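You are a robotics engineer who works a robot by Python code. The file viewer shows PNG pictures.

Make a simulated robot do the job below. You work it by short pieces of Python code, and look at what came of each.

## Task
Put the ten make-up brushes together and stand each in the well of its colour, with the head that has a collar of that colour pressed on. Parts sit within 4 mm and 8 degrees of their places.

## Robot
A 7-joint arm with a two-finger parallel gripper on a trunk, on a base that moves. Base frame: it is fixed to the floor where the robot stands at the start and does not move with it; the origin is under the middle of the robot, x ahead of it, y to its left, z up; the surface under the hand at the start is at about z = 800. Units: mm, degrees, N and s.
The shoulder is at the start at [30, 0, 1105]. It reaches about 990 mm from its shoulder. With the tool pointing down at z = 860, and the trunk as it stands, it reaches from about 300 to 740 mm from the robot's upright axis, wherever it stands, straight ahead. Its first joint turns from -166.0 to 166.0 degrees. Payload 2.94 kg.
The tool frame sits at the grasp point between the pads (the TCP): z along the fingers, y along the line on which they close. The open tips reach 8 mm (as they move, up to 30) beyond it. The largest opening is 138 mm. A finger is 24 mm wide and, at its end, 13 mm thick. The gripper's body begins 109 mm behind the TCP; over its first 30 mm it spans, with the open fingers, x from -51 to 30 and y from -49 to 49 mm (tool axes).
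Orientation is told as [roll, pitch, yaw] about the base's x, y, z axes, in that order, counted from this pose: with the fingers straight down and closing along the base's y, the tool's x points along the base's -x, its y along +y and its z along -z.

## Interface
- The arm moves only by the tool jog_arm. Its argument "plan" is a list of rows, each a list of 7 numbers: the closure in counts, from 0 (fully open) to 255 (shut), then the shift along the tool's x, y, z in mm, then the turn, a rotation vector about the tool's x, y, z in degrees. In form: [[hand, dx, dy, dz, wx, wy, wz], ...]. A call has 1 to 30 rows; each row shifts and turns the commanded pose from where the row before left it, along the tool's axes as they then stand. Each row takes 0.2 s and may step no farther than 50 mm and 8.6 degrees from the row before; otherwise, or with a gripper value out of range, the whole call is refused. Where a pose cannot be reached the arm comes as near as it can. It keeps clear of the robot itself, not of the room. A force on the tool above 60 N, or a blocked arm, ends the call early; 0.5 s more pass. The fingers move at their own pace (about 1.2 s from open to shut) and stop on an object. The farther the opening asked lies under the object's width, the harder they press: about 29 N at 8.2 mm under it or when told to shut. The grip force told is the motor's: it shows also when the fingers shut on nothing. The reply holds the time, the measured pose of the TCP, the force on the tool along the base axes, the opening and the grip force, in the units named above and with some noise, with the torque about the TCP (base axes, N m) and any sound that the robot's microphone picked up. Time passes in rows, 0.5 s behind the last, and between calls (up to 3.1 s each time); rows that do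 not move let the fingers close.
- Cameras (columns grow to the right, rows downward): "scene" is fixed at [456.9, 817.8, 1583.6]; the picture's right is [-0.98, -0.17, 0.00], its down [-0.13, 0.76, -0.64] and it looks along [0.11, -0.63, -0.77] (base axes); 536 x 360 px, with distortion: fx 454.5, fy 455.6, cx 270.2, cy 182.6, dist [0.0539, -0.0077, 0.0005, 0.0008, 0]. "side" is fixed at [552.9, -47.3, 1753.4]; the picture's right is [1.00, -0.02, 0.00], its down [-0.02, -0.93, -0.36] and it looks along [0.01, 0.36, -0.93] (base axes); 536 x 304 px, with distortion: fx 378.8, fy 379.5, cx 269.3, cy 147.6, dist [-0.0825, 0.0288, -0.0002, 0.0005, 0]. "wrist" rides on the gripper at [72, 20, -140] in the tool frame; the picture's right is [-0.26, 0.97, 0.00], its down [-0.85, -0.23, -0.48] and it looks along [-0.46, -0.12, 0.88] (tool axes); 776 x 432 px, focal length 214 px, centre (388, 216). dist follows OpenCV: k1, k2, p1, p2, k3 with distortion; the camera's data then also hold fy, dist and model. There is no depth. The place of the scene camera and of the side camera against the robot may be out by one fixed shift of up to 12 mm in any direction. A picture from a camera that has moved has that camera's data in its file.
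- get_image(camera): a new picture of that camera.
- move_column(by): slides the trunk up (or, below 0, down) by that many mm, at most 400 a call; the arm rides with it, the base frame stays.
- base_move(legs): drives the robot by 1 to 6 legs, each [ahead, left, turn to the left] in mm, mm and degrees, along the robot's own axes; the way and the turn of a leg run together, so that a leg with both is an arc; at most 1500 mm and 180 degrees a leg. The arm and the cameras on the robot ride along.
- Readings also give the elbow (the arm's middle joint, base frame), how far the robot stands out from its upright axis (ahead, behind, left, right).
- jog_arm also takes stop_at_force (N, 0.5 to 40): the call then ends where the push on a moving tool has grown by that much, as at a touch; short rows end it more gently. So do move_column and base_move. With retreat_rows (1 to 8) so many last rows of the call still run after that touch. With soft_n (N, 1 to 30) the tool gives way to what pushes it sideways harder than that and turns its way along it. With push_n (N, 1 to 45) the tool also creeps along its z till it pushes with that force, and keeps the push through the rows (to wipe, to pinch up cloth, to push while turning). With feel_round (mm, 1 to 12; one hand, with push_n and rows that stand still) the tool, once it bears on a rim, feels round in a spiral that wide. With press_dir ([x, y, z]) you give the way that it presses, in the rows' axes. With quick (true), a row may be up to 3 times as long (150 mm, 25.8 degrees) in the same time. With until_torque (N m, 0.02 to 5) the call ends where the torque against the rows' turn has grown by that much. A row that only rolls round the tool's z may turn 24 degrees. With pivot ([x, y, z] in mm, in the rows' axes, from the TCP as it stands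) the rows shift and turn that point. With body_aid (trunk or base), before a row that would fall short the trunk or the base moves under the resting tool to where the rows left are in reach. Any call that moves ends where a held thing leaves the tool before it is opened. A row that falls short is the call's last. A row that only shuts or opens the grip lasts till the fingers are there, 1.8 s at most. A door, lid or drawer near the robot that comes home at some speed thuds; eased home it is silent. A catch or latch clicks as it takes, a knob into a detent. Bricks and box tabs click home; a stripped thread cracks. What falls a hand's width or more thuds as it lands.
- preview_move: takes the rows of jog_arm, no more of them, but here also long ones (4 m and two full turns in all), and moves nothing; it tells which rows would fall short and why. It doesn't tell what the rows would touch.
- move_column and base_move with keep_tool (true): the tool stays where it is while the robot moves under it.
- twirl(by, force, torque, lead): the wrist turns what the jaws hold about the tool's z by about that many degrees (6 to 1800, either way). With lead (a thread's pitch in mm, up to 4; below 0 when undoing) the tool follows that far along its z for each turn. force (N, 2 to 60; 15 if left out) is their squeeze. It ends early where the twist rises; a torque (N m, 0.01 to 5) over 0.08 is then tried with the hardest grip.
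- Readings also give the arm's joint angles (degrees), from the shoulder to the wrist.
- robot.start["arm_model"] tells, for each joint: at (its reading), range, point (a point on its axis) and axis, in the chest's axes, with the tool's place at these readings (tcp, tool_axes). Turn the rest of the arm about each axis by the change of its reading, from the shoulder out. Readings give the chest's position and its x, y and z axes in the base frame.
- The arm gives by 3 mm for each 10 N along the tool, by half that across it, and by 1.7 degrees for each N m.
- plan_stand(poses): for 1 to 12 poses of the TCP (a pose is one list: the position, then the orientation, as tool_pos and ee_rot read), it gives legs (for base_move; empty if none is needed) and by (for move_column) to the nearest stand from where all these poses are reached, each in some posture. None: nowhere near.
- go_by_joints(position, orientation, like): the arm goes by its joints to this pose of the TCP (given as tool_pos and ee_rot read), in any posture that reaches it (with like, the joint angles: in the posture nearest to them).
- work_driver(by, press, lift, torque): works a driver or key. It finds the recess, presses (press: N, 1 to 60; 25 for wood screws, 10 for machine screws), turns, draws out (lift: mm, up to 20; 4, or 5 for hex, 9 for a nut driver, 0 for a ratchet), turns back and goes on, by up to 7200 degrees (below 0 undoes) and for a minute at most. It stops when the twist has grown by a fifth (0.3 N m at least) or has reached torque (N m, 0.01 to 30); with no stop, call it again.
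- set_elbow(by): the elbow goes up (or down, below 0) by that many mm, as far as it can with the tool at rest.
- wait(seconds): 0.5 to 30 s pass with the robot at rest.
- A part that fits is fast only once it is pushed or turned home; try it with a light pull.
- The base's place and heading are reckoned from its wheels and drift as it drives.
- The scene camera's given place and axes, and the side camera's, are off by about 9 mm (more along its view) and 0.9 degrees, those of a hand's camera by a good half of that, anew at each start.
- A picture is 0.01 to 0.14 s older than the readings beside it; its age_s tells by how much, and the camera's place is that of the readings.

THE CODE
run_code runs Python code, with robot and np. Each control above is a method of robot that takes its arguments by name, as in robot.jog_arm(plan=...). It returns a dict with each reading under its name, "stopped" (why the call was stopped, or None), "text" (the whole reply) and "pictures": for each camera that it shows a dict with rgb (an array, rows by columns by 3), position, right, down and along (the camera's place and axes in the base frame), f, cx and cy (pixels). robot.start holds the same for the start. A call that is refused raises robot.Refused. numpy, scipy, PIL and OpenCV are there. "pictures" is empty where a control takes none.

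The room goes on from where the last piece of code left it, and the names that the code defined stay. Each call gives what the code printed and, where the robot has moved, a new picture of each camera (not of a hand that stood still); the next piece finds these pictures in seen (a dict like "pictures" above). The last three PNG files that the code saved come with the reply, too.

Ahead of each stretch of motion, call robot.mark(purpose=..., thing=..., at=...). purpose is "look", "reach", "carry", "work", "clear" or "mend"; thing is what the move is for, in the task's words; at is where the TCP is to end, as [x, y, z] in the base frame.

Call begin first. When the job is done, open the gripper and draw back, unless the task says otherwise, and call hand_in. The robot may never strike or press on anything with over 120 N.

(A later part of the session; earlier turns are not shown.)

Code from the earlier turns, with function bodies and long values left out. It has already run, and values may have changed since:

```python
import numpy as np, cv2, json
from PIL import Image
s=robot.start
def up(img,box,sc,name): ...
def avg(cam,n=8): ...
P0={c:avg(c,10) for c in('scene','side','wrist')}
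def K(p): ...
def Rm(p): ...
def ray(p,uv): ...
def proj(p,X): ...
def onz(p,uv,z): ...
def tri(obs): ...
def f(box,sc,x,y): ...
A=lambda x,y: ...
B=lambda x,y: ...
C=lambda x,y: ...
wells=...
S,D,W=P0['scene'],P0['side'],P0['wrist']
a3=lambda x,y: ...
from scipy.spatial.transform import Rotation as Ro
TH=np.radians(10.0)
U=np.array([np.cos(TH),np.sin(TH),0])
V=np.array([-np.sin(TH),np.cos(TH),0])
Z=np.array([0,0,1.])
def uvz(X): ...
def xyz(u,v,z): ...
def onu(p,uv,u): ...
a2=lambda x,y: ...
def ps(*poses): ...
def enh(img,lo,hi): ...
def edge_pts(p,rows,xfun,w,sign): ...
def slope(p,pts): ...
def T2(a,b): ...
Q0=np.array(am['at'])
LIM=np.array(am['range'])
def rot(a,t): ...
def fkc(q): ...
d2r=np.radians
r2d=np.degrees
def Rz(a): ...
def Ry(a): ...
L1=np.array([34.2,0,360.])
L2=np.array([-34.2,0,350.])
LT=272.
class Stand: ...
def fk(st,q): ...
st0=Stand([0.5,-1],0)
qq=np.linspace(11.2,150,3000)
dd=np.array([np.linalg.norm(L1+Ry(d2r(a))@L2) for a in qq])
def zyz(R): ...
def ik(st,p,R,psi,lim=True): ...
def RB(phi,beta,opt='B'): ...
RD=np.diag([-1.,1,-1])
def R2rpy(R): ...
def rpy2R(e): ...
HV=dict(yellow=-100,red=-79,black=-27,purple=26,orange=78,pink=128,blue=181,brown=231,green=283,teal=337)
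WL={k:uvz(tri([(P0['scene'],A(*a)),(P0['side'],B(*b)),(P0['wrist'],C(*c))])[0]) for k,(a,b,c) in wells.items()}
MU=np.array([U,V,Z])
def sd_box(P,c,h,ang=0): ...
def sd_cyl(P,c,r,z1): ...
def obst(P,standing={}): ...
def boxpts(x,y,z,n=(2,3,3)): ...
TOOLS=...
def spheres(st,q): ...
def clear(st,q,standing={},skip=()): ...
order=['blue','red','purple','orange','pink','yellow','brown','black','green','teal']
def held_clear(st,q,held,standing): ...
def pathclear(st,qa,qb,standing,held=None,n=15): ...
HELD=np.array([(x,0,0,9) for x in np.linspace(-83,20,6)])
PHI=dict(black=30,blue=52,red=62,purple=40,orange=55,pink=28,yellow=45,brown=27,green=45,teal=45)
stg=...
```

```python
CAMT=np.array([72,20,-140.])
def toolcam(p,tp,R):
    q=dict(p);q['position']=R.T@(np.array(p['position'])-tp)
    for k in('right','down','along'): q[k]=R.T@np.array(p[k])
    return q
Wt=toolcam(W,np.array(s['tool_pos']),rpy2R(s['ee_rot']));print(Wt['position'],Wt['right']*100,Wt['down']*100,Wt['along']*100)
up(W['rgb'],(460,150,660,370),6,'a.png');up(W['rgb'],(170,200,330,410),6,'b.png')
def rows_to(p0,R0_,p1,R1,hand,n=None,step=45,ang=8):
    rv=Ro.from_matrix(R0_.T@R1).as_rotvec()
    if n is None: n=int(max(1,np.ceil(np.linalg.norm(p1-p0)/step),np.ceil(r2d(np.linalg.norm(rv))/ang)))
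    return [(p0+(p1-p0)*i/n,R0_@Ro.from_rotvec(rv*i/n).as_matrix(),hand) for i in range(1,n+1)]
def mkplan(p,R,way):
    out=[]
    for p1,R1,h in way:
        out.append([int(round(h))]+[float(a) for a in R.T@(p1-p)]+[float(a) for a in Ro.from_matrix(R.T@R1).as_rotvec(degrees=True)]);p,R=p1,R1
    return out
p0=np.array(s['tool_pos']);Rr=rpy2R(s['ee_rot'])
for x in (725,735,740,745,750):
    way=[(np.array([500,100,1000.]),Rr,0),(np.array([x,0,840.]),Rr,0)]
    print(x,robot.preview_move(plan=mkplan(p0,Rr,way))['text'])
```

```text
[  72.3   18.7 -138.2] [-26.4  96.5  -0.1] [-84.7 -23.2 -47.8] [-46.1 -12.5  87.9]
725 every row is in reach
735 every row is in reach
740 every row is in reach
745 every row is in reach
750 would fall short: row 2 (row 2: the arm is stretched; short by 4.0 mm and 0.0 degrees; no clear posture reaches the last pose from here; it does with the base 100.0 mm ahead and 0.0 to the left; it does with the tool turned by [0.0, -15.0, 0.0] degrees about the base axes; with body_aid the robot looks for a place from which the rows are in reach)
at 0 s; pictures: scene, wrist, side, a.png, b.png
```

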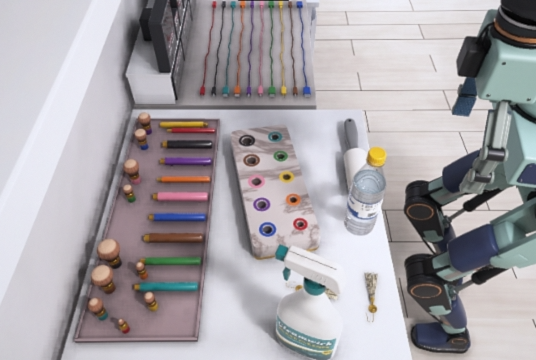

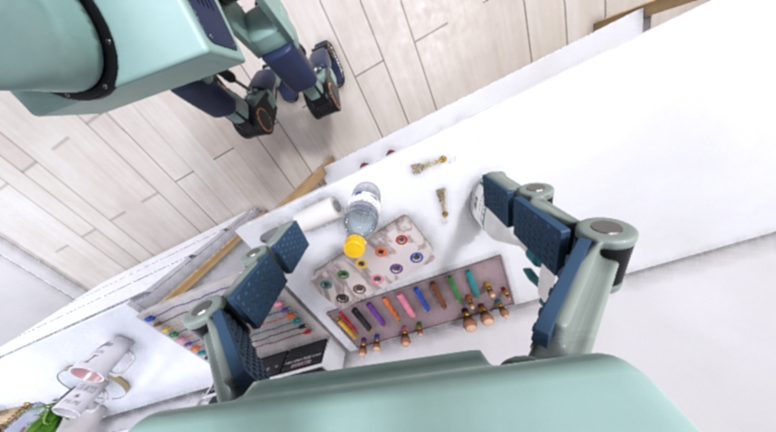

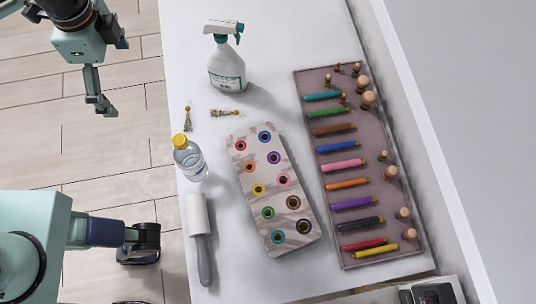

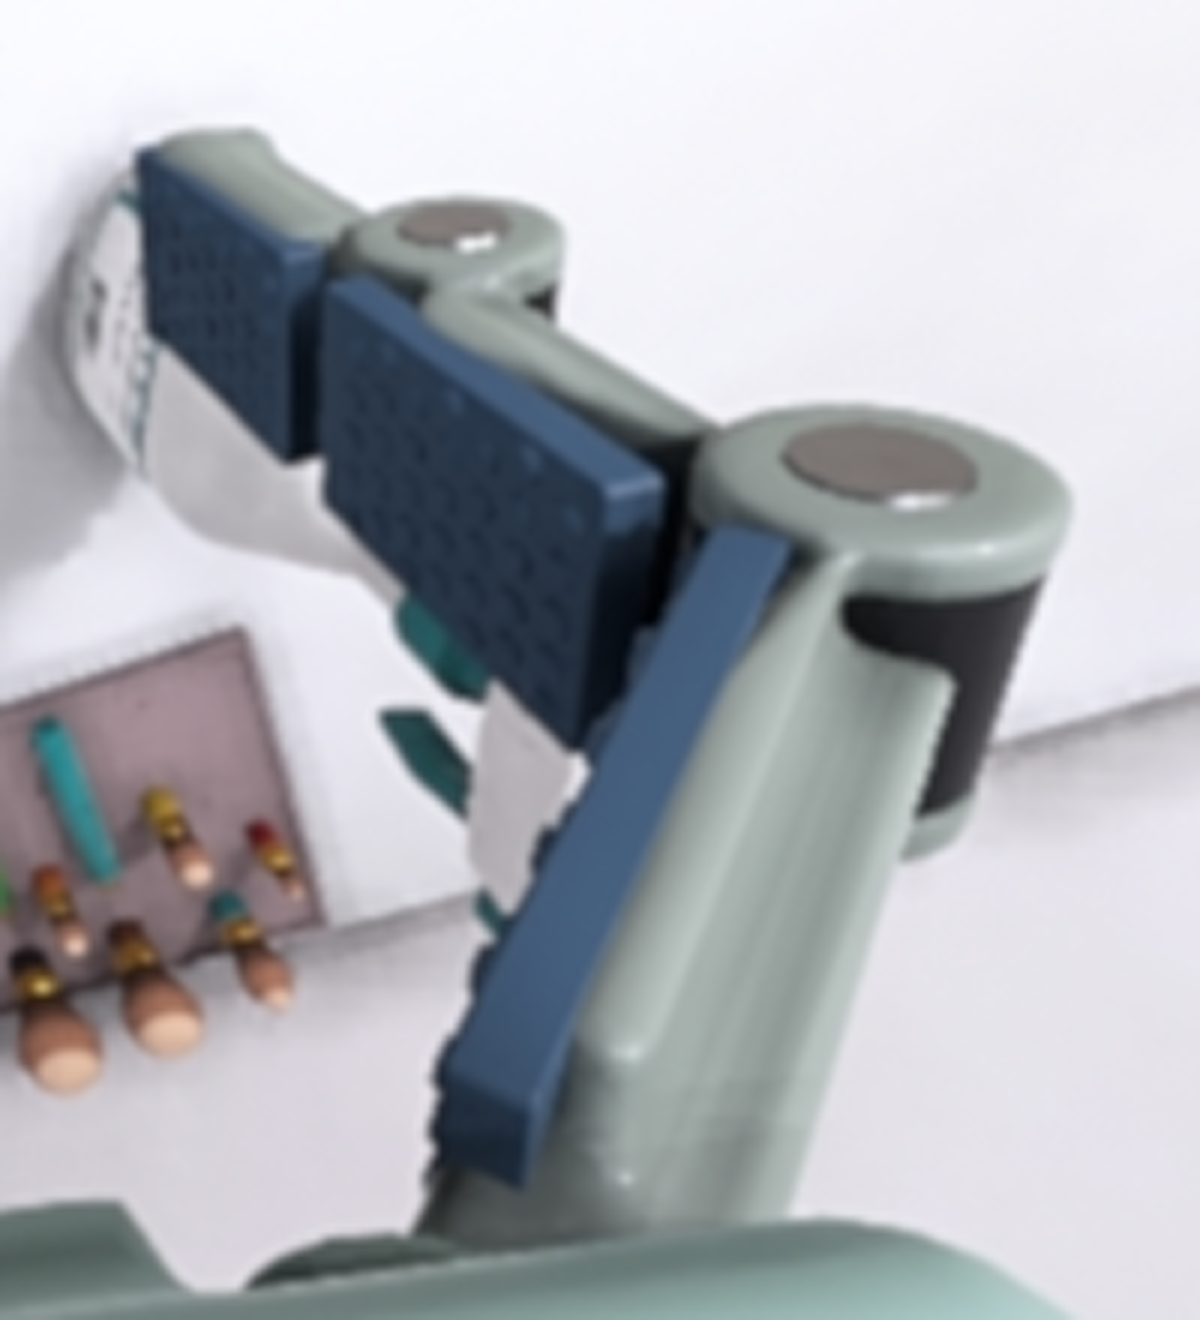

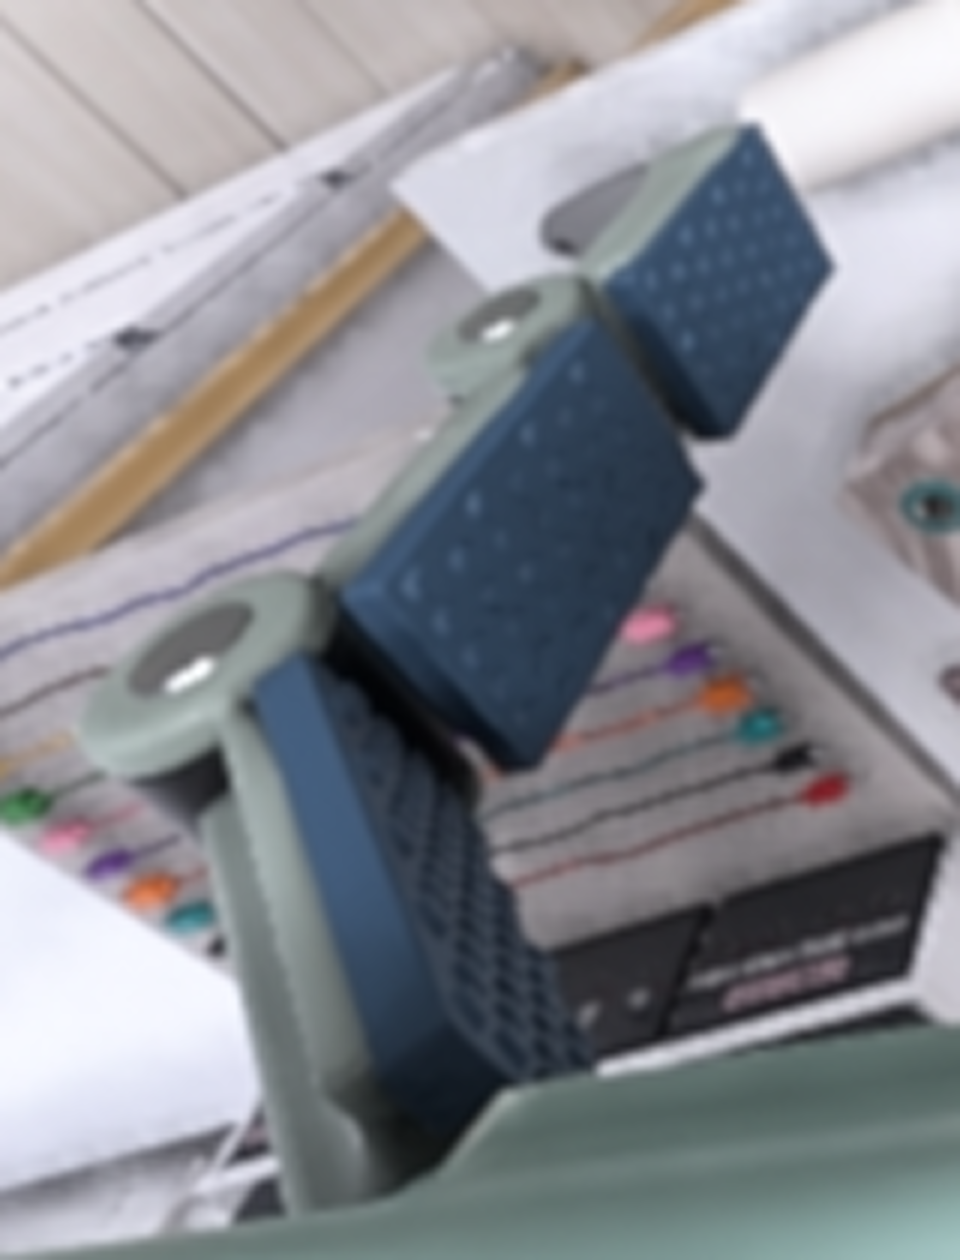

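```python
def onx(p,uv,x):
    r=ray(p,uv);o=np.array(p['position']);return o+r*(x-o[0])/r[0]
FA=lambda x,y:f((460,150),6,x,y);FB=lambda x,y:f((170,200),6,x,y)
for n,uv,x in [('tip in +',(138,152),12),('tip in -',(146,340),-12),('tip out',(262,132),10),('pad1 end +',(285,252),12),('pad1 end -',(287,462),-12),('pad2 start',(328,288),12),('pad2 end',(608,492),12),('pad2 end -',(575,748),-12),('kn1',(455,223),14),('kn1 out',(565,235),13),('kn2',(880,462),14),('kn2 out',(1070,495),13),('prox pad a',(712,532),12),('prox pad b',(445,1085),12)]: print(n,onx(Wt,FA(*uv),x))
for n,uv,x in [('tip in +',(757,124),12),('tip in -',(835,267),-12),('pad1 end +',(622,290),12),('pad1 end -',(728,436),-12),('pad2 end',(378,628),12),('pad2 end -',(535,768),-12),('kn1',(497,315),14),('kn2',(192,648),14),('kn2 out',(80,720),13)]: print(n,onx(Wt,FB(*uv),x))
r=robot.get_image(camera='wrist');print(r['text']);print(r['pictures']['wrist']['position'],r.keys())
```

```text
tip in + [12.  68.8  2.8]
tip in - [-12.   68.1   2.3]
tip out [10.  83.1  4.4]
pad1 end + [ 12.   70.3 -28.1]
pad1 end - [-12.   70.7 -27.2]
pad2 start [ 12.   70.  -36.2]
pad2 end [ 12.   70.9 -69. ]
pad2 end - [-12.   71.8 -67.8]
kn1 [ 14.   81.8 -33.7]
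kn1 out [ 13.   87.9 -38.2]
kn2 [ 14.   82.6 -73.6]
kn2 out [ 13.   88.7 -78.1]
prox pad a [ 12.   73.1 -74.3]
prox pad b [  12.    41.2 -103.8]
tip in + [ 12.  -71.5   5.8]
tip in - [-12.  -72.3   6.9]
pad1 end + [ 12.  -72.7 -28.9]
pad1 end - [-12.  -74.4 -25.5]
pad2 end [ 12.  -71.  -71.6]
pad2 end - [-12.  -75.2 -66.6]
kn1 [ 14.  -84.6 -31.5]
kn2 [ 14.  -85.7 -71.8]
kn2 out [ 13.  -92.6 -75.9]
taken
[ 201.2  354.6 1271.9] dict_keys(['stopped', 'text', 'taken', 'pictures'])
at 0 s; pictures: none, as the robot has not moved
```

```python
def mktools(gap):
    h=gap/2
    F=[]
    for sg in(-1,1):
        F+=[(x,sg*(h+y),z,0) for x in(-12,0,12) for y in(0,13) for z in(30,15,0)]
        F+=[(x,sg*(h+13),z,7.5) for x in(-8,8) for z in(-8,-28,-48)]
        F+=[(x,sg*(h+13+(30-h-13)*t),-48-65*t,8) for x in(-6,6) for t in(.33,.66,1)]
    return np.array(boxpts((-30,30),(-49,49),(-180,-109),(3,7,4))+boxpts((-51,-31),(-18,18),(-172,-118))+[(76,20,-150,22)]+[(0,0,z,37) for z in(-190,-215)]+[(0,0,-245,42)]+F)
TOOLS=mktools(28)
st1=Stand([78,68],0,1105)
order=['black','blue','red','purple','orange','pink','yellow','brown','green','teal']
stg={}
for k in order:
    o=[]
    for phi in (11,25,35,45,55,65,75):
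        R=RB(phi,90);q=ik(st1,xyz(*WL[k][:2],912)-23*R[:,2],R,-45,False)
        c=clear(st1,q[0],stg) if q else (0,'-','-');o.append(f"{phi}:{c[0]:.0f} {c[1][:8]}/{c[2]} q4={q[0][3] if q else 0:.0f}")
    print(k,' | '.join(o))
    stg[k]=(WL[k][:2],9,926)
```

```text
black 11:24 roller/wrist q4=136 | 25:35 holder/tool q4=128 | 35:34 holder/tool q4=120 | 45:37 holder/tool q4=111 | 55:44 holder/tool q4=101 | 65:44 holder/tool q4=89 | 75:44 holder/tool q4=77
blue 11:-48 bottle/tool q4=141 | 25:-22 bottle/tool q4=143 | 35:-8 bottle/tool q4=140 | 45:4 roller/wrist q4=135 | 55:8 holder/tool q4=129 | 65:8 holder/tool q4=120 | 75:8 holder/tool q4=111
red 11:-32 chest/wrist q4=149 | 25:0 -/- q4=0 | 35:-22 bottle/tool q4=148 | 45:-4 bottle/tool q4=144 | 55:9 roller/tool q4=138 | 65:15 roller/tool q4=130 | 75:14 holder/tool q4=122
purple 11:-20 bottle/tool q4=144 | 25:8 roller/wrist q4=142 | 35:8 roller/wrist q4=138 | 45:11 holder/tool q4=132 | 55:8 holder/tool q4=124 | 65:8 holder/tool q4=115 | 75:8 holder/tool q4=105
orange 11:0 -/- q4=0 | 25:9 roller/tool q4=150 | 35:9 roller/tool q4=146 | 45:9 roller/tool q4=140 | 55:11 roller/tool q4=133 | 65:27 roller/wrist q4=124 | 75:14 holder/tool q4=116
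pink 11:10 roller/tool q4=143 | 25:17 roller/tool q4=139 | 35:22 roller/wrist q4=134 | 45:11 holder/tool q4=126 | 55:8 holder/tool q4=118 | 65:8 holder/tool q4=108 | 75:8 holder/tool q4=98
yellow 11:0 -/- q4=0 | 25:9 roller/tool q4=147 | 35:9 roller/tool q4=141 | 45:24 roller/tool q4=134 | 55:31 s_orange/tool q4=126 | 65:29 holder/tool q4=117 | 75:14 holder/tool q4=108
brown 11:17 roller/wrist q4=141 | 25:21 s_black/tool q4=135 | 35:14 s_black/tool q4=128 | 45:9 s_black/tool q4=119 | 55:3 s_black/tool q4=110 | 65:-7 s_black/tool q4=100 | 75:-11 s_black/tool q4=88
green 11:9 roller/tool q4=148 | 25:25 s_yellow/tool q4=141 | 35:26 s_yellow/tool q4=135 | 45:27 roller/tool q4=127 | 55:31 s_yellow/tool q4=118 | 65:32 s_brown/tool q4=108 | 75:30 s_brown/tool q4=99
teal 11:26 roller/tool q4=143 | 25:25 s_green/tool q4=135 | 35:26 s_green/tool q4=127 | 45:28 s_green/tool q4=118 | 55:31 s_green/tool q4=108 | 65:32 s_black/tool q4=98 | 75:30 s_black/tool q4=88
at 0 s; pictures: none, as the robot has not moved
```

```python
cur=s
LOG=[]
def upd(r,tag=''):
    global cur
    cur=r;LOG.append((tag,{k:v for k,v in r.items() if k not in('pictures','text')}));return r
def pose(): return np.array(cur['tool_pos'],float),rpy2R(cur['ee_rot'])
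def stand():
    c=np.array(cur['chest position']);return Stand(c[:2],r2d(np.arctan2(cur['chest axes'][0][1],cur['chest axes'][0][0])),c[2])
def show(tag=''):
    p,R=pose();print(tag,'uvz',uvz(p),'rpy',cur['ee_rot'],'F',cur['wrist_force'],'M',cur['moment'],'gap',cur['finger_gap'],cur['grip_force'],'q',cur['joint angles'],'stop',cur['stopped'],'t',cur['time_s'])
robot.mark(purpose='reach',thing='black brush handle',at=[351,404,1134])
r=upd(robot.base_move(legs=[[78,68,0]]),'base');print(r['text'])
```

```text
time_s: 2.5
tool_pos: [349.8, 404.1, 1132.0]
ee_rot: [0.0, 0.1, 0.2]
wrist_force: [0.4, 0.6, 0.6]
moment: [-0.03, -0.01, 0.02]
finger_gap: 138.0
grip_force: 0.0
joint angles: [-24.4, 6.1, 32.2, 99.4, -3.3, 75.4, 57.3]
elbow: [160.1, 114.3, 1458.4]
trunk travel left (down, up): [-325.0, 128.0]
robot x, y, heading: [79.8, 66.6, 0.1]
stands out: [324.0, 283.0, 428.0, 283.0]
chest position: [76.7, 68.5, 1105.0]
chest axes: [[1.0, 0.0023, -0.0001], [-0.0023, 1.0, -0.0002], [0.0001, 0.0002, 1.0]]
at 2 s; pictures: scene, wrist, side
```

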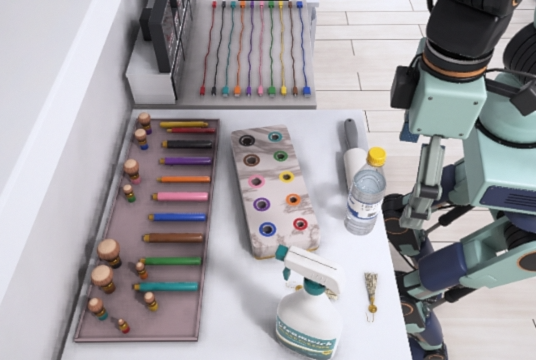

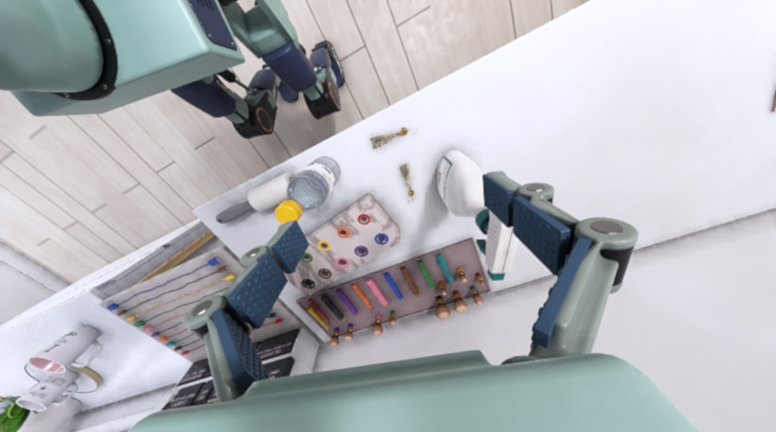

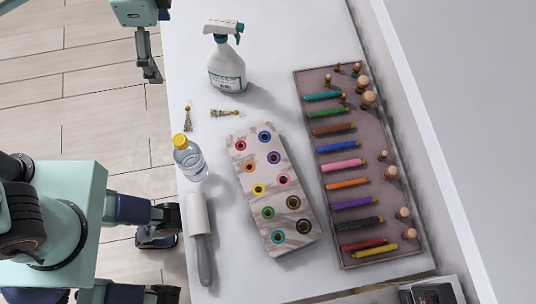

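```python
VIEWS=[]
def snap(tag,cams=('wrist',),n=4):
    out={}
    for c in cams:
        p=avg(c,n);p['tag']=tag;p['cam']=c;p['tp'],p['tR']=pose();p['stand']=STAND;p['gap']=cur['finger_gap'];VIEWS.append(p);out[c]=p
    return out
STAND=0
for c in P0: P0[c].update(tag='start',cam=c,tp=np.array(s['tool_pos']),tR=rpy2R(s['ee_rot']),stand=0,gap=138);VIEWS.append(P0[c])
STAND=1
w=snap('stand1')['wrist'];t=toolcam(w,*pose());print(t['position'],t['along']*100,w['position'])
st=stand();qc=np.array(cur['joint angles']);print(fk(st,qc)[0],pose()[0])
TOOLS=mktools(138)
for (u,v,z,phi,beta) in [(640,-27,1040,10,45),(680,-27,1020,5,35),(700,-27,980,0,30),(600,0,1050,20,45),(620,0,1000,10,25)]:
    for psi in (-30,-45,-60):
        for q in ik(st,xyz(u,v,z),RB(phi,beta),psi):
            if q[1]<0: continue
            tr=np.array([uvz(fk(st,qc+(q-qc)*t)[0]) for t in np.linspace(0,1,21)])
            a,b=tr[0],tr[-1];dev=np.linalg.norm(np.cross(tr-a,(b-a)/np.linalg.norm(b-a)),axis=1).max()
            print((u,v,z,phi,beta),psi,q.round(),pathclear(st,qc,q,{},None,21)[0],'dev',round(dev),'umax',tr[:,0].max().round(),'z',tr[:,2].min().round(),tr[:,2].max().round())
```

```text
[  71.8   21.  -140.5] [-46.2 -12.6  87.8] [ 278.2  424.9 1272.6]
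[ 348.7  405.  1133. ] [ 349.8  404.1 1132. ]
(640, -27, 1040, 10, 45) -30 [  77.   28.   81.  128.  -64.   10. -148.] (np.float64(43.0), 'spray', 'tool', np.float64(0.05)) dev 69 umax 643.0 z 1016.0 1133.0
(640, -27, 1040, 10, 45) -30 [ 77.  28.  81. 128. 116. -10.  32.] (np.float64(16.7), 'spray', 'tool', np.float64(0.2)) dev 174 umax 694.0 z 1040.0 1133.0
(640, -27, 1040, 10, 45) -45 [  79.   42.   90.  128.  -83.   23. -134.] (np.float64(46.1), 'spray', 'tool', np.float64(0.05)) dev 79 umax 641.0 z 989.0 1133.0
(640, -27, 1040, 10, 45) -45 [ 79.  42.  90. 128.  97. -23.  46.] (np.float64(-2.6), 'spray', 'tool', np.float64(0.2)) dev 176 umax 695.0 z 1040.0 1133.0
(640, -27, 1040, 10, 45) -60 [  78.   55.   96.  128.  -91.   36. -133.] (np.float64(24.7), 'bottle', 'tool', np.float64(0.4)) dev 105 umax 640.0 z 960.0 1133.0
(640, -27, 1040, 10, 45) -60 [ 78.  55.  96. 128.  89. -36.  47.] (np.float64(-2.3), 'spray', 'tool', np.float64(0.2)) dev 191 umax 703.0 z 1040.0 1133.0
(680, -27, 1020, 5, 35) -30 [  57.   31.   68.  115.  -53.   24. -152.] (np.float64(43.5), 'spray', 'tool', np.float64(0.05)) dev 58 umax 680.0 z 1015.0 1133.0
(680, -27, 1020, 5, 35) -30 [ 57.  31.  68. 115. 127. -24.  28.] (np.float64(1.2), 'spray', 'tool', np.float64(0.4)) dev 230 umax 757.0 z 1020.0 1164.0
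(680, -27, 1020, 5, 35) -45 [  62.   43.   81.  115.  -71.   36. -140.] (np.float64(45.6), 'spray', 'tool', np.float64(0.05)) dev 62 umax 680.0 z 996.0 1133.0
(680, -27, 1020, 5, 35) -45 [ 62.  43.  81. 115. 109. -36.  40.] (np.float64(-13.3), 'spray', 'tool', np.float64(0.45)) dev 229 umax 758.0 z 1020.0 1137.0
(680, -27, 1020, 5, 35) -60 [  64.   55.   90.  115.  -82.   48. -136.] (np.float64(34.4), 'bottle', 'tool', np.float64(0.4)) dev 81 umax 680.0 z 975.0 1133.0
(680, -27, 1020, 5, 35) -60 [ 64.  55.  90. 115.  98. -48.  44.] (np.float64(-17.9), 'spray', 'tool', np.float64(0.4)) dev 238 umax 763.0 z 1020.0 1133.0
(700, -27, 980, 0, 30) -30 [  44.   35.   58.  109.  -57.   29. -144.] (np.float64(42.6), 'spray', 'tool', np.float64(0.05)) dev 52 umax 700.0 z 980.0 1133.0
(700, -27, 980, 0, 30) -30 [ 44.  35.  58. 109. 123. -29.  36.] (np.float64(-8.7), 'spray', 'tool', np.float64(0.4)) dev 246 umax 781.0 z 980.0 1156.0
(700, -27, 980, 0, 30) -45 [  52.   46.   73.  109.  -73.   40. -135.] (np.float64(44.9), 'spray', 'tool', np.float64(0.05)) dev 48 umax 700.0 z 975.0 1133.0
(700, -27, 980, 0, 30) -45 [ 52.  46.  73. 109. 107. -40.  45.] (np.float64(-17.5), 'spray', 'tool', np.float64(0.4)) dev 246 umax 783.0 z 980.0 1134.0
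(700, -27, 980, 0, 30) -60 [  55.   58.   83.  109.  -84.   52. -131.] (np.float64(42.5), 'bottle', 'tool', np.float64(0.4)) dev 62 umax 700.0 z 960.0 1133.0
(700, -27, 980, 0, 30) -60 [ 55.  58.  83. 109.  96. -52.  49.] (np.float64(-16.8), 'spray', 'tool', np.float64(0.35)) dev 255 umax 789.0 z 980.0 1133.0
(600, 0, 1050, 20, 45) -30 [ 90.  27.  91. 132. -10.  10. 151.] (np.float64(21.2), 'bottle', 'tool', np.float64(0.35)) dev 83 umax 600.0 z 1016.0 1133.0
(600, 0, 1050, 20, 45) -45 [  88.   41.   96.  132.  -61.   19. -162.] (np.float64(26.8), 'bottle', 'tool', np.float64(0.4)) dev 93 umax 601.0 z 984.0 1133.0
(600, 0, 1050, 20, 45) -45 [ 88.  41.  96. 132. 119. -19.  18.] (np.float64(11.3), 'spray', 'tool', np.float64(0.25)) dev 177 umax 676.0 z 1050.0 1133.0
(600, 0, 1050, 20, 45) -60 [  85.   54.  101.  132.  -77.   32. -151.] (np.float64(3.8), 'bottle', 'tool', np.float64(0.4)) dev 114 umax 600.0 z 959.0 1133.0
(600, 0, 1050, 20, 45) -60 [ 85.  54. 101. 132. 103. -32.  29.] (np.float64(2.9), 'spray', 'tool', np.float64(0.25)) dev 183 umax 677.0 z 1050.0 1133.0
(620, 0, 1000, 10, 25) -30 [  60.   29.   73.  119.  -43.   33. -162.] (np.float64(38.5), 'bottle', 'tool', np.float64(0.45)) dev 49 umax 620.0 z 998.0 1133.0
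(620, 0, 1000, 10, 25) -30 [ 60.  29.  73. 119. 137. -33.  18.] (np.float64(-1.9), 'spray', 'tool', np.float64(0.4)) dev 243 umax 737.0 z 1000.0 1166.0
(620, 0, 1000, 10, 25) -45 [  64.   42.   84.  119.  -61.   43. -149.] (np.float64(20.8), 'bottle', 'tool', np.float64(0.4)) dev 53 umax 620.0 z 984.0 1133.0
(620, 0, 1000, 10, 25) -45 [ 64.  42.  84. 119. 119. -43.  31.] (np.float64(-17.5), 'spray', 'tool', np.float64(0.4)) dev 240 umax 736.0 z 1000.0 1138.0
(620, 0, 1000, 10, 25) -60 [  65.   55.   93.  119.  -73.   55. -142.] (np.float64(-0.1), 'bottle', 'tool', np.float64(0.4)) dev 71 umax 620.0 z 966.0 1133.0
(620, 0, 1000, 10, 25) -60 [ 65.  55.  93. 119. 107. -55.  38.] (np.float64(-18.0), 'spray', 'tool', np.float64(0.4)) dev 245 umax 739.0 z 1000.0 1133.0
at 2 s; pictures: none, as the robot has not moved
```

```python
def jac(st,q):
    p,R,e,w,R3,R4,R5=fk(st,q);a=d2r(q);R1=st.R@Rz(-a[0])
    ax=[-Z,R1[:,1],R3[:,2],R3[:,1],R4[:,2],R5[:,1],R[:,2]];pt=[st.sh]*3+[e,w,w,w]
    return np.array([np.r_[np.cross(a_,p-o)/300,a_] for a_,o in zip(ax,pt)]).T
def psi_of(st,q):
    p,R,e,w=fk(st,q)[:4];n=(w-st.sh)/np.linalg.norm(w-st.sh);up_=Z-n*(Z@n);up_/=np.linalg.norm(up_)
    return r2d(np.arctan2((e-st.sh)@np.cross(up_,n),(e-st.sh)@up_))
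def simjog(st,q,way,sub=4):
    q=q.copy();out=[];p0,R0_=fk(st,q)[:2]
    for p1,R1,h in way:
        for pp,RR,_ in rows_to(p0,R0_,p1,R1,0,sub):
            for it in range(6):
                p,R=fk(st,q)[:2];e=np.r_[(pp-p)/300,Ro.from_matrix(RR@R.T).as_rotvec()];J=jac(st,q)
                q=np.clip(q+r2d(J.T@np.linalg.solve(J@J.T+1e-4*np.eye(6),e)),LIM[:,0],LIM[:,1])
        out.append(q.copy());p0,R0_=p1,R1
    return np.array(out)
def resample(poses,h0,h1=None,step=42,ang=7.8):
    P=np.array([a for a,b in poses]);Rs=Ro.from_matrix(np.array([b for a,b in poses]))
    ds=np.maximum(np.linalg.norm(np.diff(P,axis=0),axis=1)/step,r2d((Rs[:-1].inv()*Rs[1:]).magnitude())/ang)+1e-9
    cs=np.r_[0,np.cumsum(ds)];n=int(np.ceil(cs[-1]));from scipy.spatial.transform import Slerp
    t=np.linspace(0,cs[-1],n+1)[1:];t[-1]=cs[-1];sl=Slerp(cs,Rs)
    h1=h0 if h1 is None else h1
    return [(np.array([np.interp(a,cs,P[:,i]) for i in range(3)]),sl(a).as_matrix(),h1) for a in t]
sm=lambda t:np.clip(t,0,1)**2*(3-2*np.clip(t,0,1))
TOOLS=mktools(60)
qM=[q for q in ik(st,xyz(640,-10,1030),RB(20,70),-50) if q[1]>0 and abs(q[6])<100][0];print(qM)
qs=[np.r_[qc[:4]+(qM-qc)[:4]*sm(t/0.8),qc[4:]+(qM-qc)[4:]*sm((t-0.1)/0.9)] for t in np.linspace(0,1,80)]
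way=resample([fk(st,q)[:2] for q in qs],195);print(len(way))
sq=simjog(st,qc,way)
for (p,R,h),q in list(zip(way,sq))[::2]+[(way[-1],sq[-1])]: print(uvz(p),q.round(),round(psi_of(st,q)),clear(st,q))
print(robot.preview_move(plan=mkplan(*pose(),way[:30]))['text'])
```

```text
[ 81.   52.1  75.6 137.9 154.5  21.1 -37.8]
25
[ 421.5  310.6 1103.7] [-22.   8.  30. 102.  -2.  75.  56.] -5 (np.float64(77.4), 'bottle', 'tool')
[ 414.5  286.4 1054.6] [-15.  13.  27. 107.   8.  73.  49.] -7 (np.float64(39.0), 'bottle', 'tool')
[ 406.3  287.3 1033.9] [ -9.  16.  26. 111.  20.  71.  41.] -8 (np.float64(32.4), 'bottle', 'tool')
[ 409.1  295.7 1032.1] [ -2.  19.  26. 114.  33.  70.  32.] -8 (np.float64(31.6), 'bottle', 'tool')
[ 425.7  302.3 1043.4] [  5.  21.  26. 118.  46.  70.  24.] -9 (np.float64(34.6), 'bottle', 'tool')
[ 454.9  300.7 1062.2] [ 11.  22.  26. 121.  58.  70.  17.] -10 (np.float64(44.1), 'bottle', 'tool')
[ 493.2  286.  1083.9] [ 16.  23.  26. 124.  71.  72.  12.] -10 (np.float64(60.1), 'bottle', 'tool')
[ 535.8  255.8 1104.3] [ 21.  23.  25. 127.  82.  73.   8.] -10 (np.float64(82.8), 'bottle', 'tool')
[ 577.1  209.8 1119.2] [ 25.  23.  24. 130.  94.  74.   5.] -9 (np.float64(110.0), 'bottle', 'tool')
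[ 611.6  149.9 1124.5] [ 29.  22.  22. 133. 105.  74.   5.] -8 (np.float64(123.3), 'cab', 'tool')
[ 634.4   82.  1115.6] [ 32.  21.  20. 136. 114.  71.   6.] -7 (np.float64(123.8), 'cab', 'tool')
[ 643.5   19.9 1084.9] [ 33.  20.  17. 138. 122.  64.  10.] -6 (np.float64(155.6), 'chest', 'fore')
[ 640.  -10. 1030.] [ 32.  20.  16. 138. 124.  52.  16.] -6 (np.float64(155.2), 'chest', 'fore')
[ 640.  -10. 1030.] [ 32.  20.  16. 138. 124.  52.  16.] -6 (np.float64(155.2), 'chest', 'fore')
every row is in reach
at 2 s; pictures: scene, wrist, side
```

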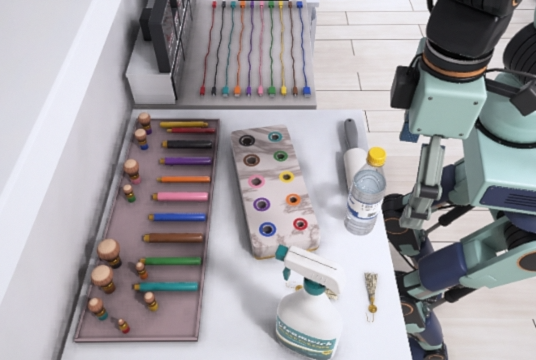

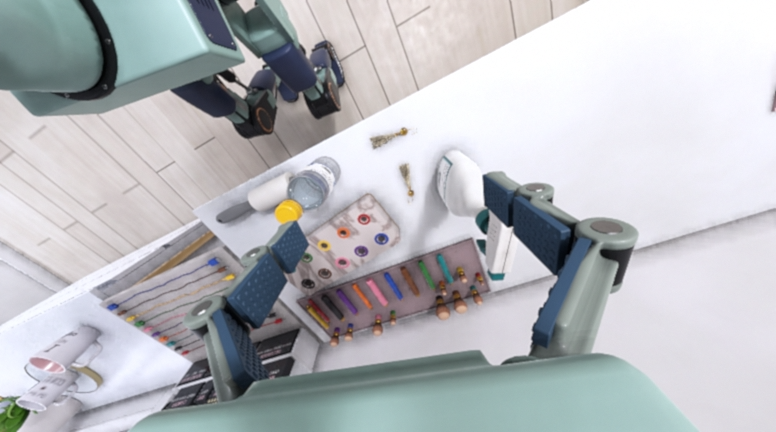

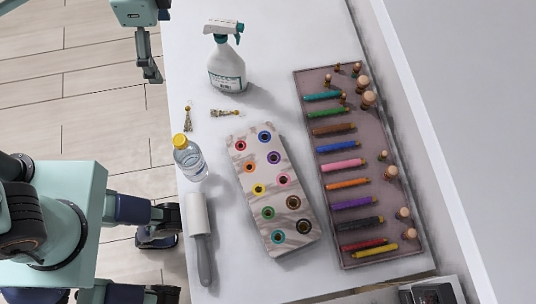

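```python
pM=xyz(640,-10,1030);RM=RB(20,70);p0,Rc=pose()
qM=[q for q in ik(st,pM,RM,-15) if q[1]>0 and abs(q[6])<100][0];print(qM)
ts=np.linspace(0,1,80)
poses=[(p0+(pM-p0)*t+Z*35*np.sin(np.pi*t),fk(st,qc+(qM-qc)*t)[1]) for t in ts];poses[0]=(p0,Rc)
way=resample(poses,195);print(len(way))
sq=simjog(st,qc,way)
for (p,R,h),q in list(zip(way,sq))[::2]+[(way[-1],sq[-1])]: print(uvz(p),uvz(fk(st,q)[3]),q.round(),round(psi_of(st,q)),clear(st,q))
print(robot.preview_move(plan=mkplan(*pose(),way[:30]))['text'])
```

```text
[ 52.9  24.3  38.9 137.9 125.1  44.2   9.6]
22
[ 426.2  319.4 1132.4] [ 452.4  298.8 1402.3] [-20.   7.  29.  99.   4.  77.  51.] -4 (np.float64(84.8), 'spray', 'tool')
[ 449.   284.4 1132.6] [ 513.3  215.2 1387.7] [-11.   9.  25.  99.  16.  80.  42.] -4 (np.float64(83.7), 'bottle', 'tool')
[ 471.   250.4 1131.2] [ 550.8  128.  1360.7] [ -3.  11.  20. 100.  27.  82.  35.] -5 (np.float64(73.1), 'bottle', 'tool')
[ 492.4  217.4 1127.7] [ 564.3   45.1 1325.6] [  5.  14.  16. 102.  36.  84.  31.] -4 (np.float64(70.3), 'bottle', 'tool')
[ 513.2  185.4 1121.7] [ 556.6  -26.7 1286.4] [ 11.  16.  13. 106.  46.  83.  28.] -4 (np.float64(75.6), 'bottle', 'tool')
[ 533.4  154.2 1113.1] [ 533.   -82.6 1246.9] [ 16.  18.  10. 111.  55.  82.  26.] -3 (np.float64(89.1), 'bottle', 'tool')
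[ 553.2  123.7 1102. ] [ 499.9 -120.2 1210.1] [ 21.  19.   8. 117.  64.  79.  24.] -3 (np.float64(109.8), 'bottle', 'tool')
[ 572.8   93.6 1088.6] [ 464.1 -139.1 1178.3] [ 24.  20.   6. 123.  74.  75.  23.] -2 (np.float64(135.9), 'bottle', 'tool')
[ 592.1   63.9 1073.4] [ 431.9 -141.1 1153. ] [ 26.  20.   5. 128.  86.  70.  21.] -2 (np.float64(158.7), 'bottle', 'tool')
[ 611.2   34.3 1056.7] [ 408.8 -129.6 1135.2] [ 26.  20.   5. 133.  99.  65.  20.] -2 (np.float64(171.0), 'chest', 'fore')
[ 630.4    4.8 1039. ] [ 399.  -109.2 1125.2] [ 24.  20.   5. 137. 115.  58.  19.] -2 (np.float64(158.6), 'chest', 'fore')
[ 640.  -10. 1030.] [ 399.8  -97.4 1123. ] [ 23.  20.   6. 138. 123.  54.  19.] -2 (np.float64(155.1), 'chest', 'fore')
every row is in reach
at 2 s; pictures: scene, wrist, side
```

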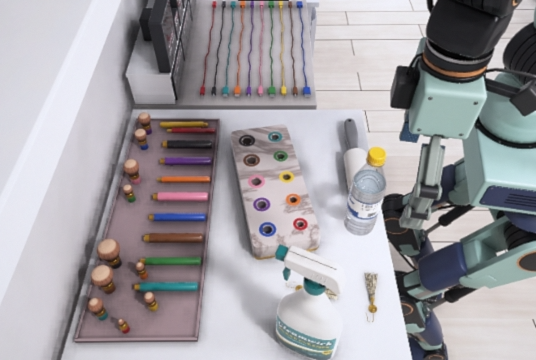

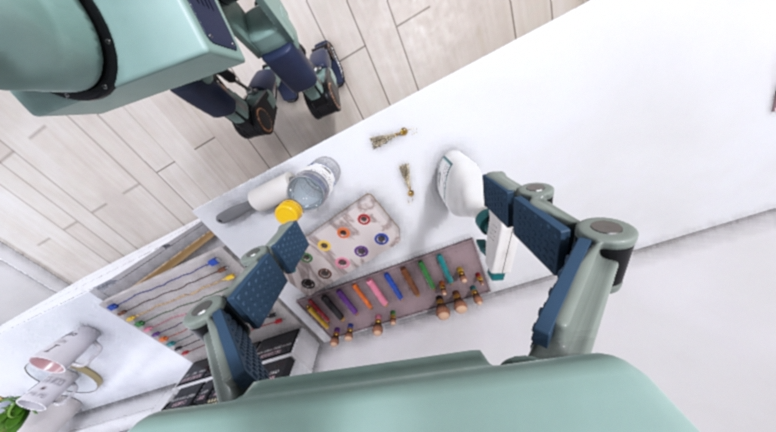

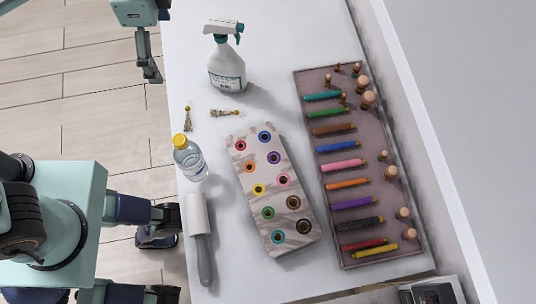

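```python
way=[(p,R,190) for p,R,h in way]
robot.mark(purpose='reach',thing='black brush handle',at=[float(a) for a in pM])
r=upd(robot.jog_arm(plan=mkplan(*pose(),way)),'M');show();print(r['text'])
o=snap('M',('wrist','scene','side'));print(psi_of(stand(),np.array(cur['joint angles'])),toolcam(o['wrist'],*pose())['position'])
up(o['wrist']['rgb'],(0,0,776,432),2,'a.png');up(o['scene']['rgb'],(100,0,536,300),3,'b.png');up(o['side']['rgb'],(0,80,450,304),3,'c.png')
```

```text
uvz [ 640.3   -7.5 1027.9] rpy [-0.5, 70.2, -150.7] F [0.0, -0.9, 0.3] M [0.02, -0.02, -0.02] gap 35.5 0.1 q [22.0, 19.9, 5.4, 138.2, 124.5, 54.9, 18.2] stop None t 7.4
time_s: 7.4
tool_pos: [631.9, 103.8, 1027.9]
ee_rot: [-0.5, 70.2, -150.7]
wrist_force: [0.0, -0.9, 0.3]
moment: [0.02, -0.02, -0.02]
finger_gap: 35.5
grip_force: 0.1
joint angles: [22.0, 19.9, 5.4, 138.2, 124.5, 54.9, 18.2]
elbow: [254.4, 13.9, 1432.5]
joints allow a turn about the tool's z of: [160.0, -200.0]
trunk travel left (down, up): [-325.0, 128.0]
robot x, y, heading: [80.2, 66.9, 0.1]
stands out: [598.0, 283.0, 283.0, 283.0]
chest position: [76.9, 68.6, 1105.0]
chest axes: [[1.0, 0.0023, 0.0001], [-0.0023, 1.0, 0.0001], [-0.0001, -0.0001, 1.0]]
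-1.837787150714954 [  72.5   20.  -139.1]
at 7 s; pictures: scene, wrist, side, a.png, b.png, c.png
```

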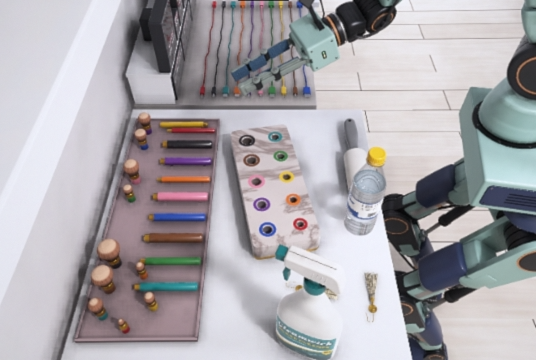

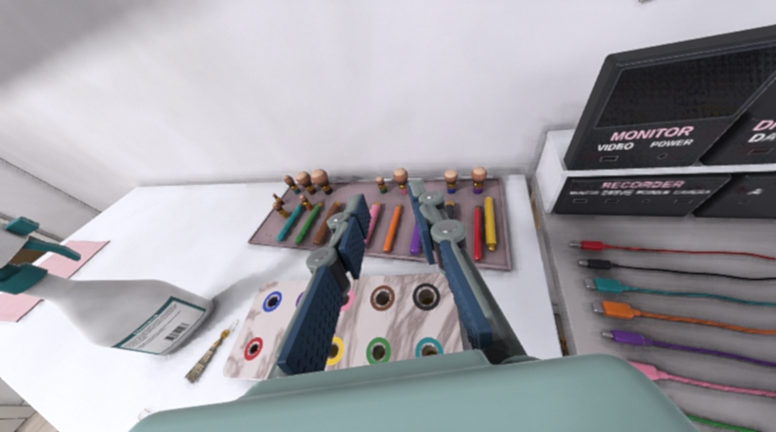

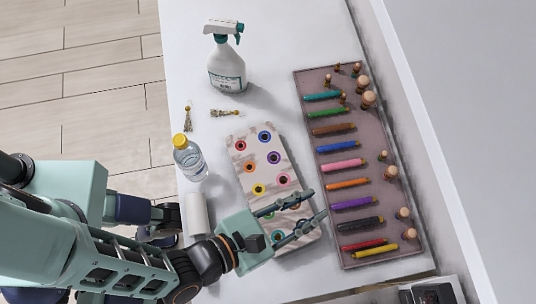

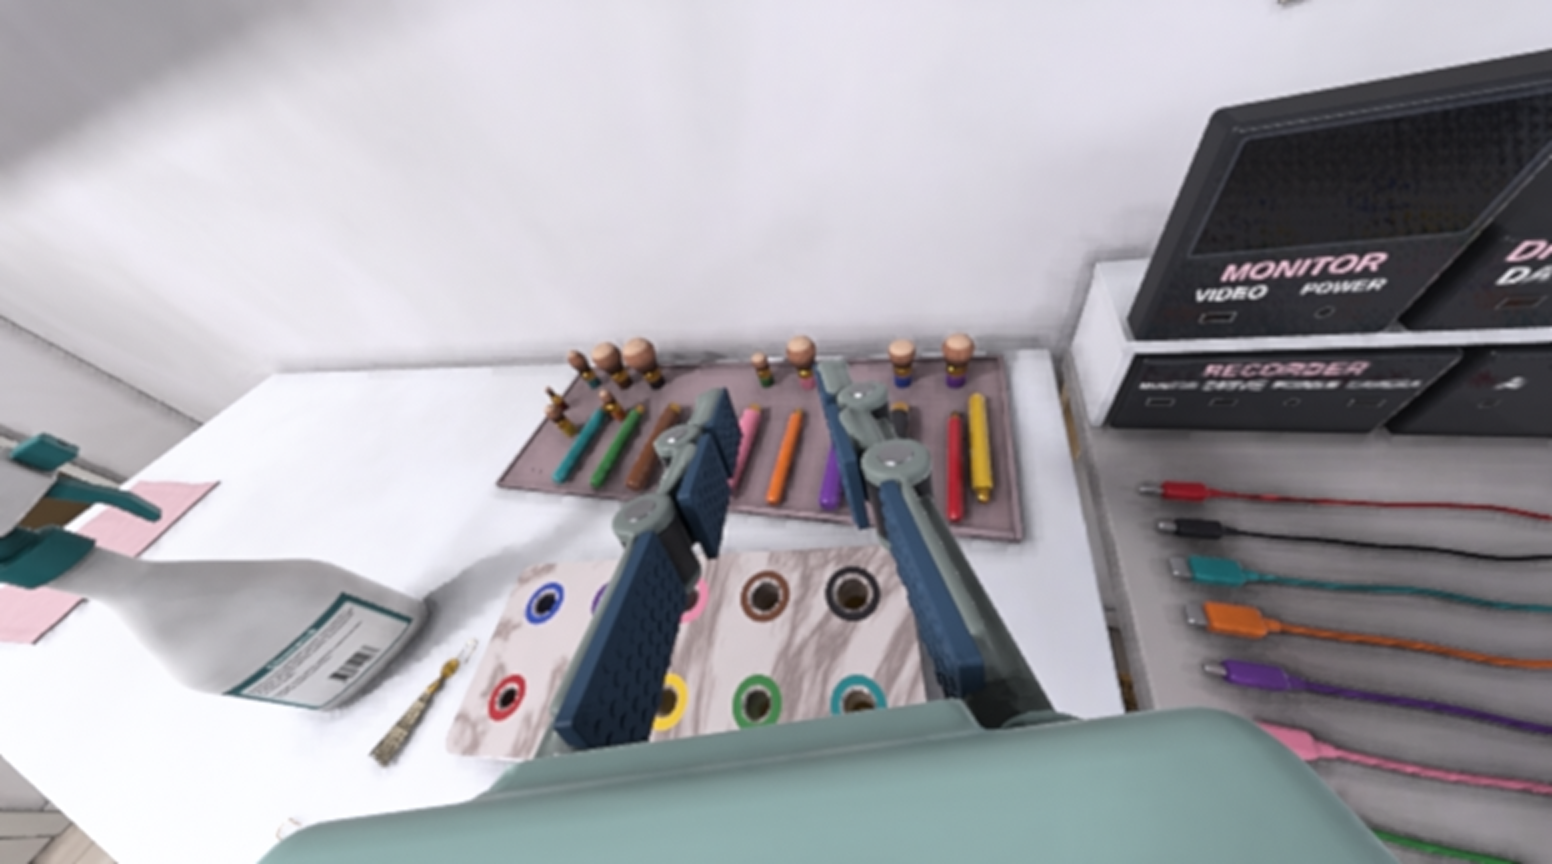

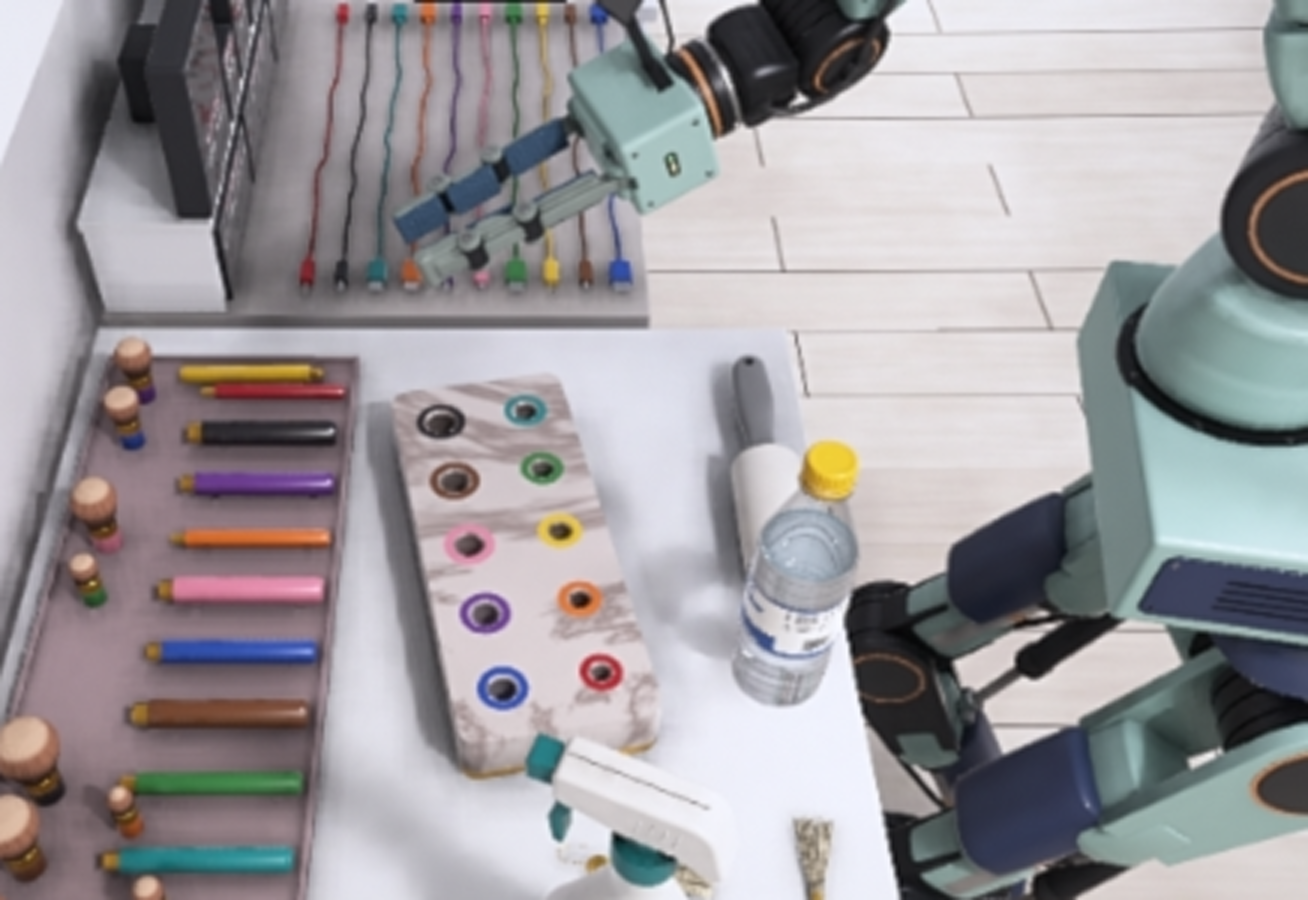

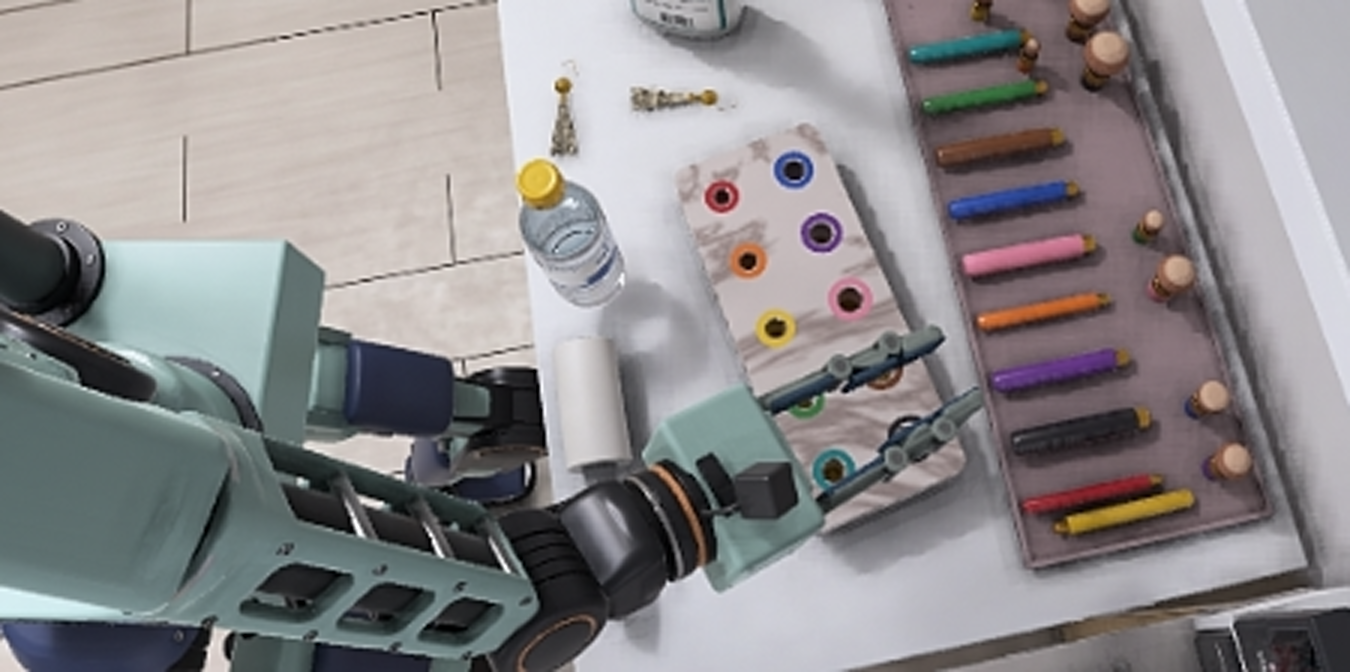

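```python
from scipy.optimize import least_squares
WX={k:xyz(*v) for k,v in WL.items()}
def rectify(p,c,half=26,res=0.25):
    g=np.arange(-half,half+1e-6,res);X,Y=np.meshgrid(g,-g)
    P=np.stack([c[0]+X.ravel(),c[1]+Y.ravel(),np.full(X.size,c[2])],1);uv=proj(p,P).astype(np.float32)
    return cv2.remap(p['f32'].astype(np.float32),uv[:,0].reshape(X.shape),uv[:,1].reshape(X.shape),cv2.INTER_CUBIC)
def mosaic(views,name,cams=None):
    rows=[np.hstack([rectify(cams[i] if cams else p,WX[k],26,0.35) for k in WX]) for i,p in enumerate(views)]
    Image.fromarray(np.clip(np.vstack(rows),0,255).astype(np.uint8)).save(name)
print([(v['tag'],v['cam']) for v in VIEWS]);mosaic(VIEWS,'a.png')
```

```text
[('start', 'scene'), ('start', 'side'), ('start', 'wrist'), ('stand1', 'wrist'), ('M', 'wrist'), ('M', 'scene'), ('M', 'side')]
at 7 s; pictures: a.png
```

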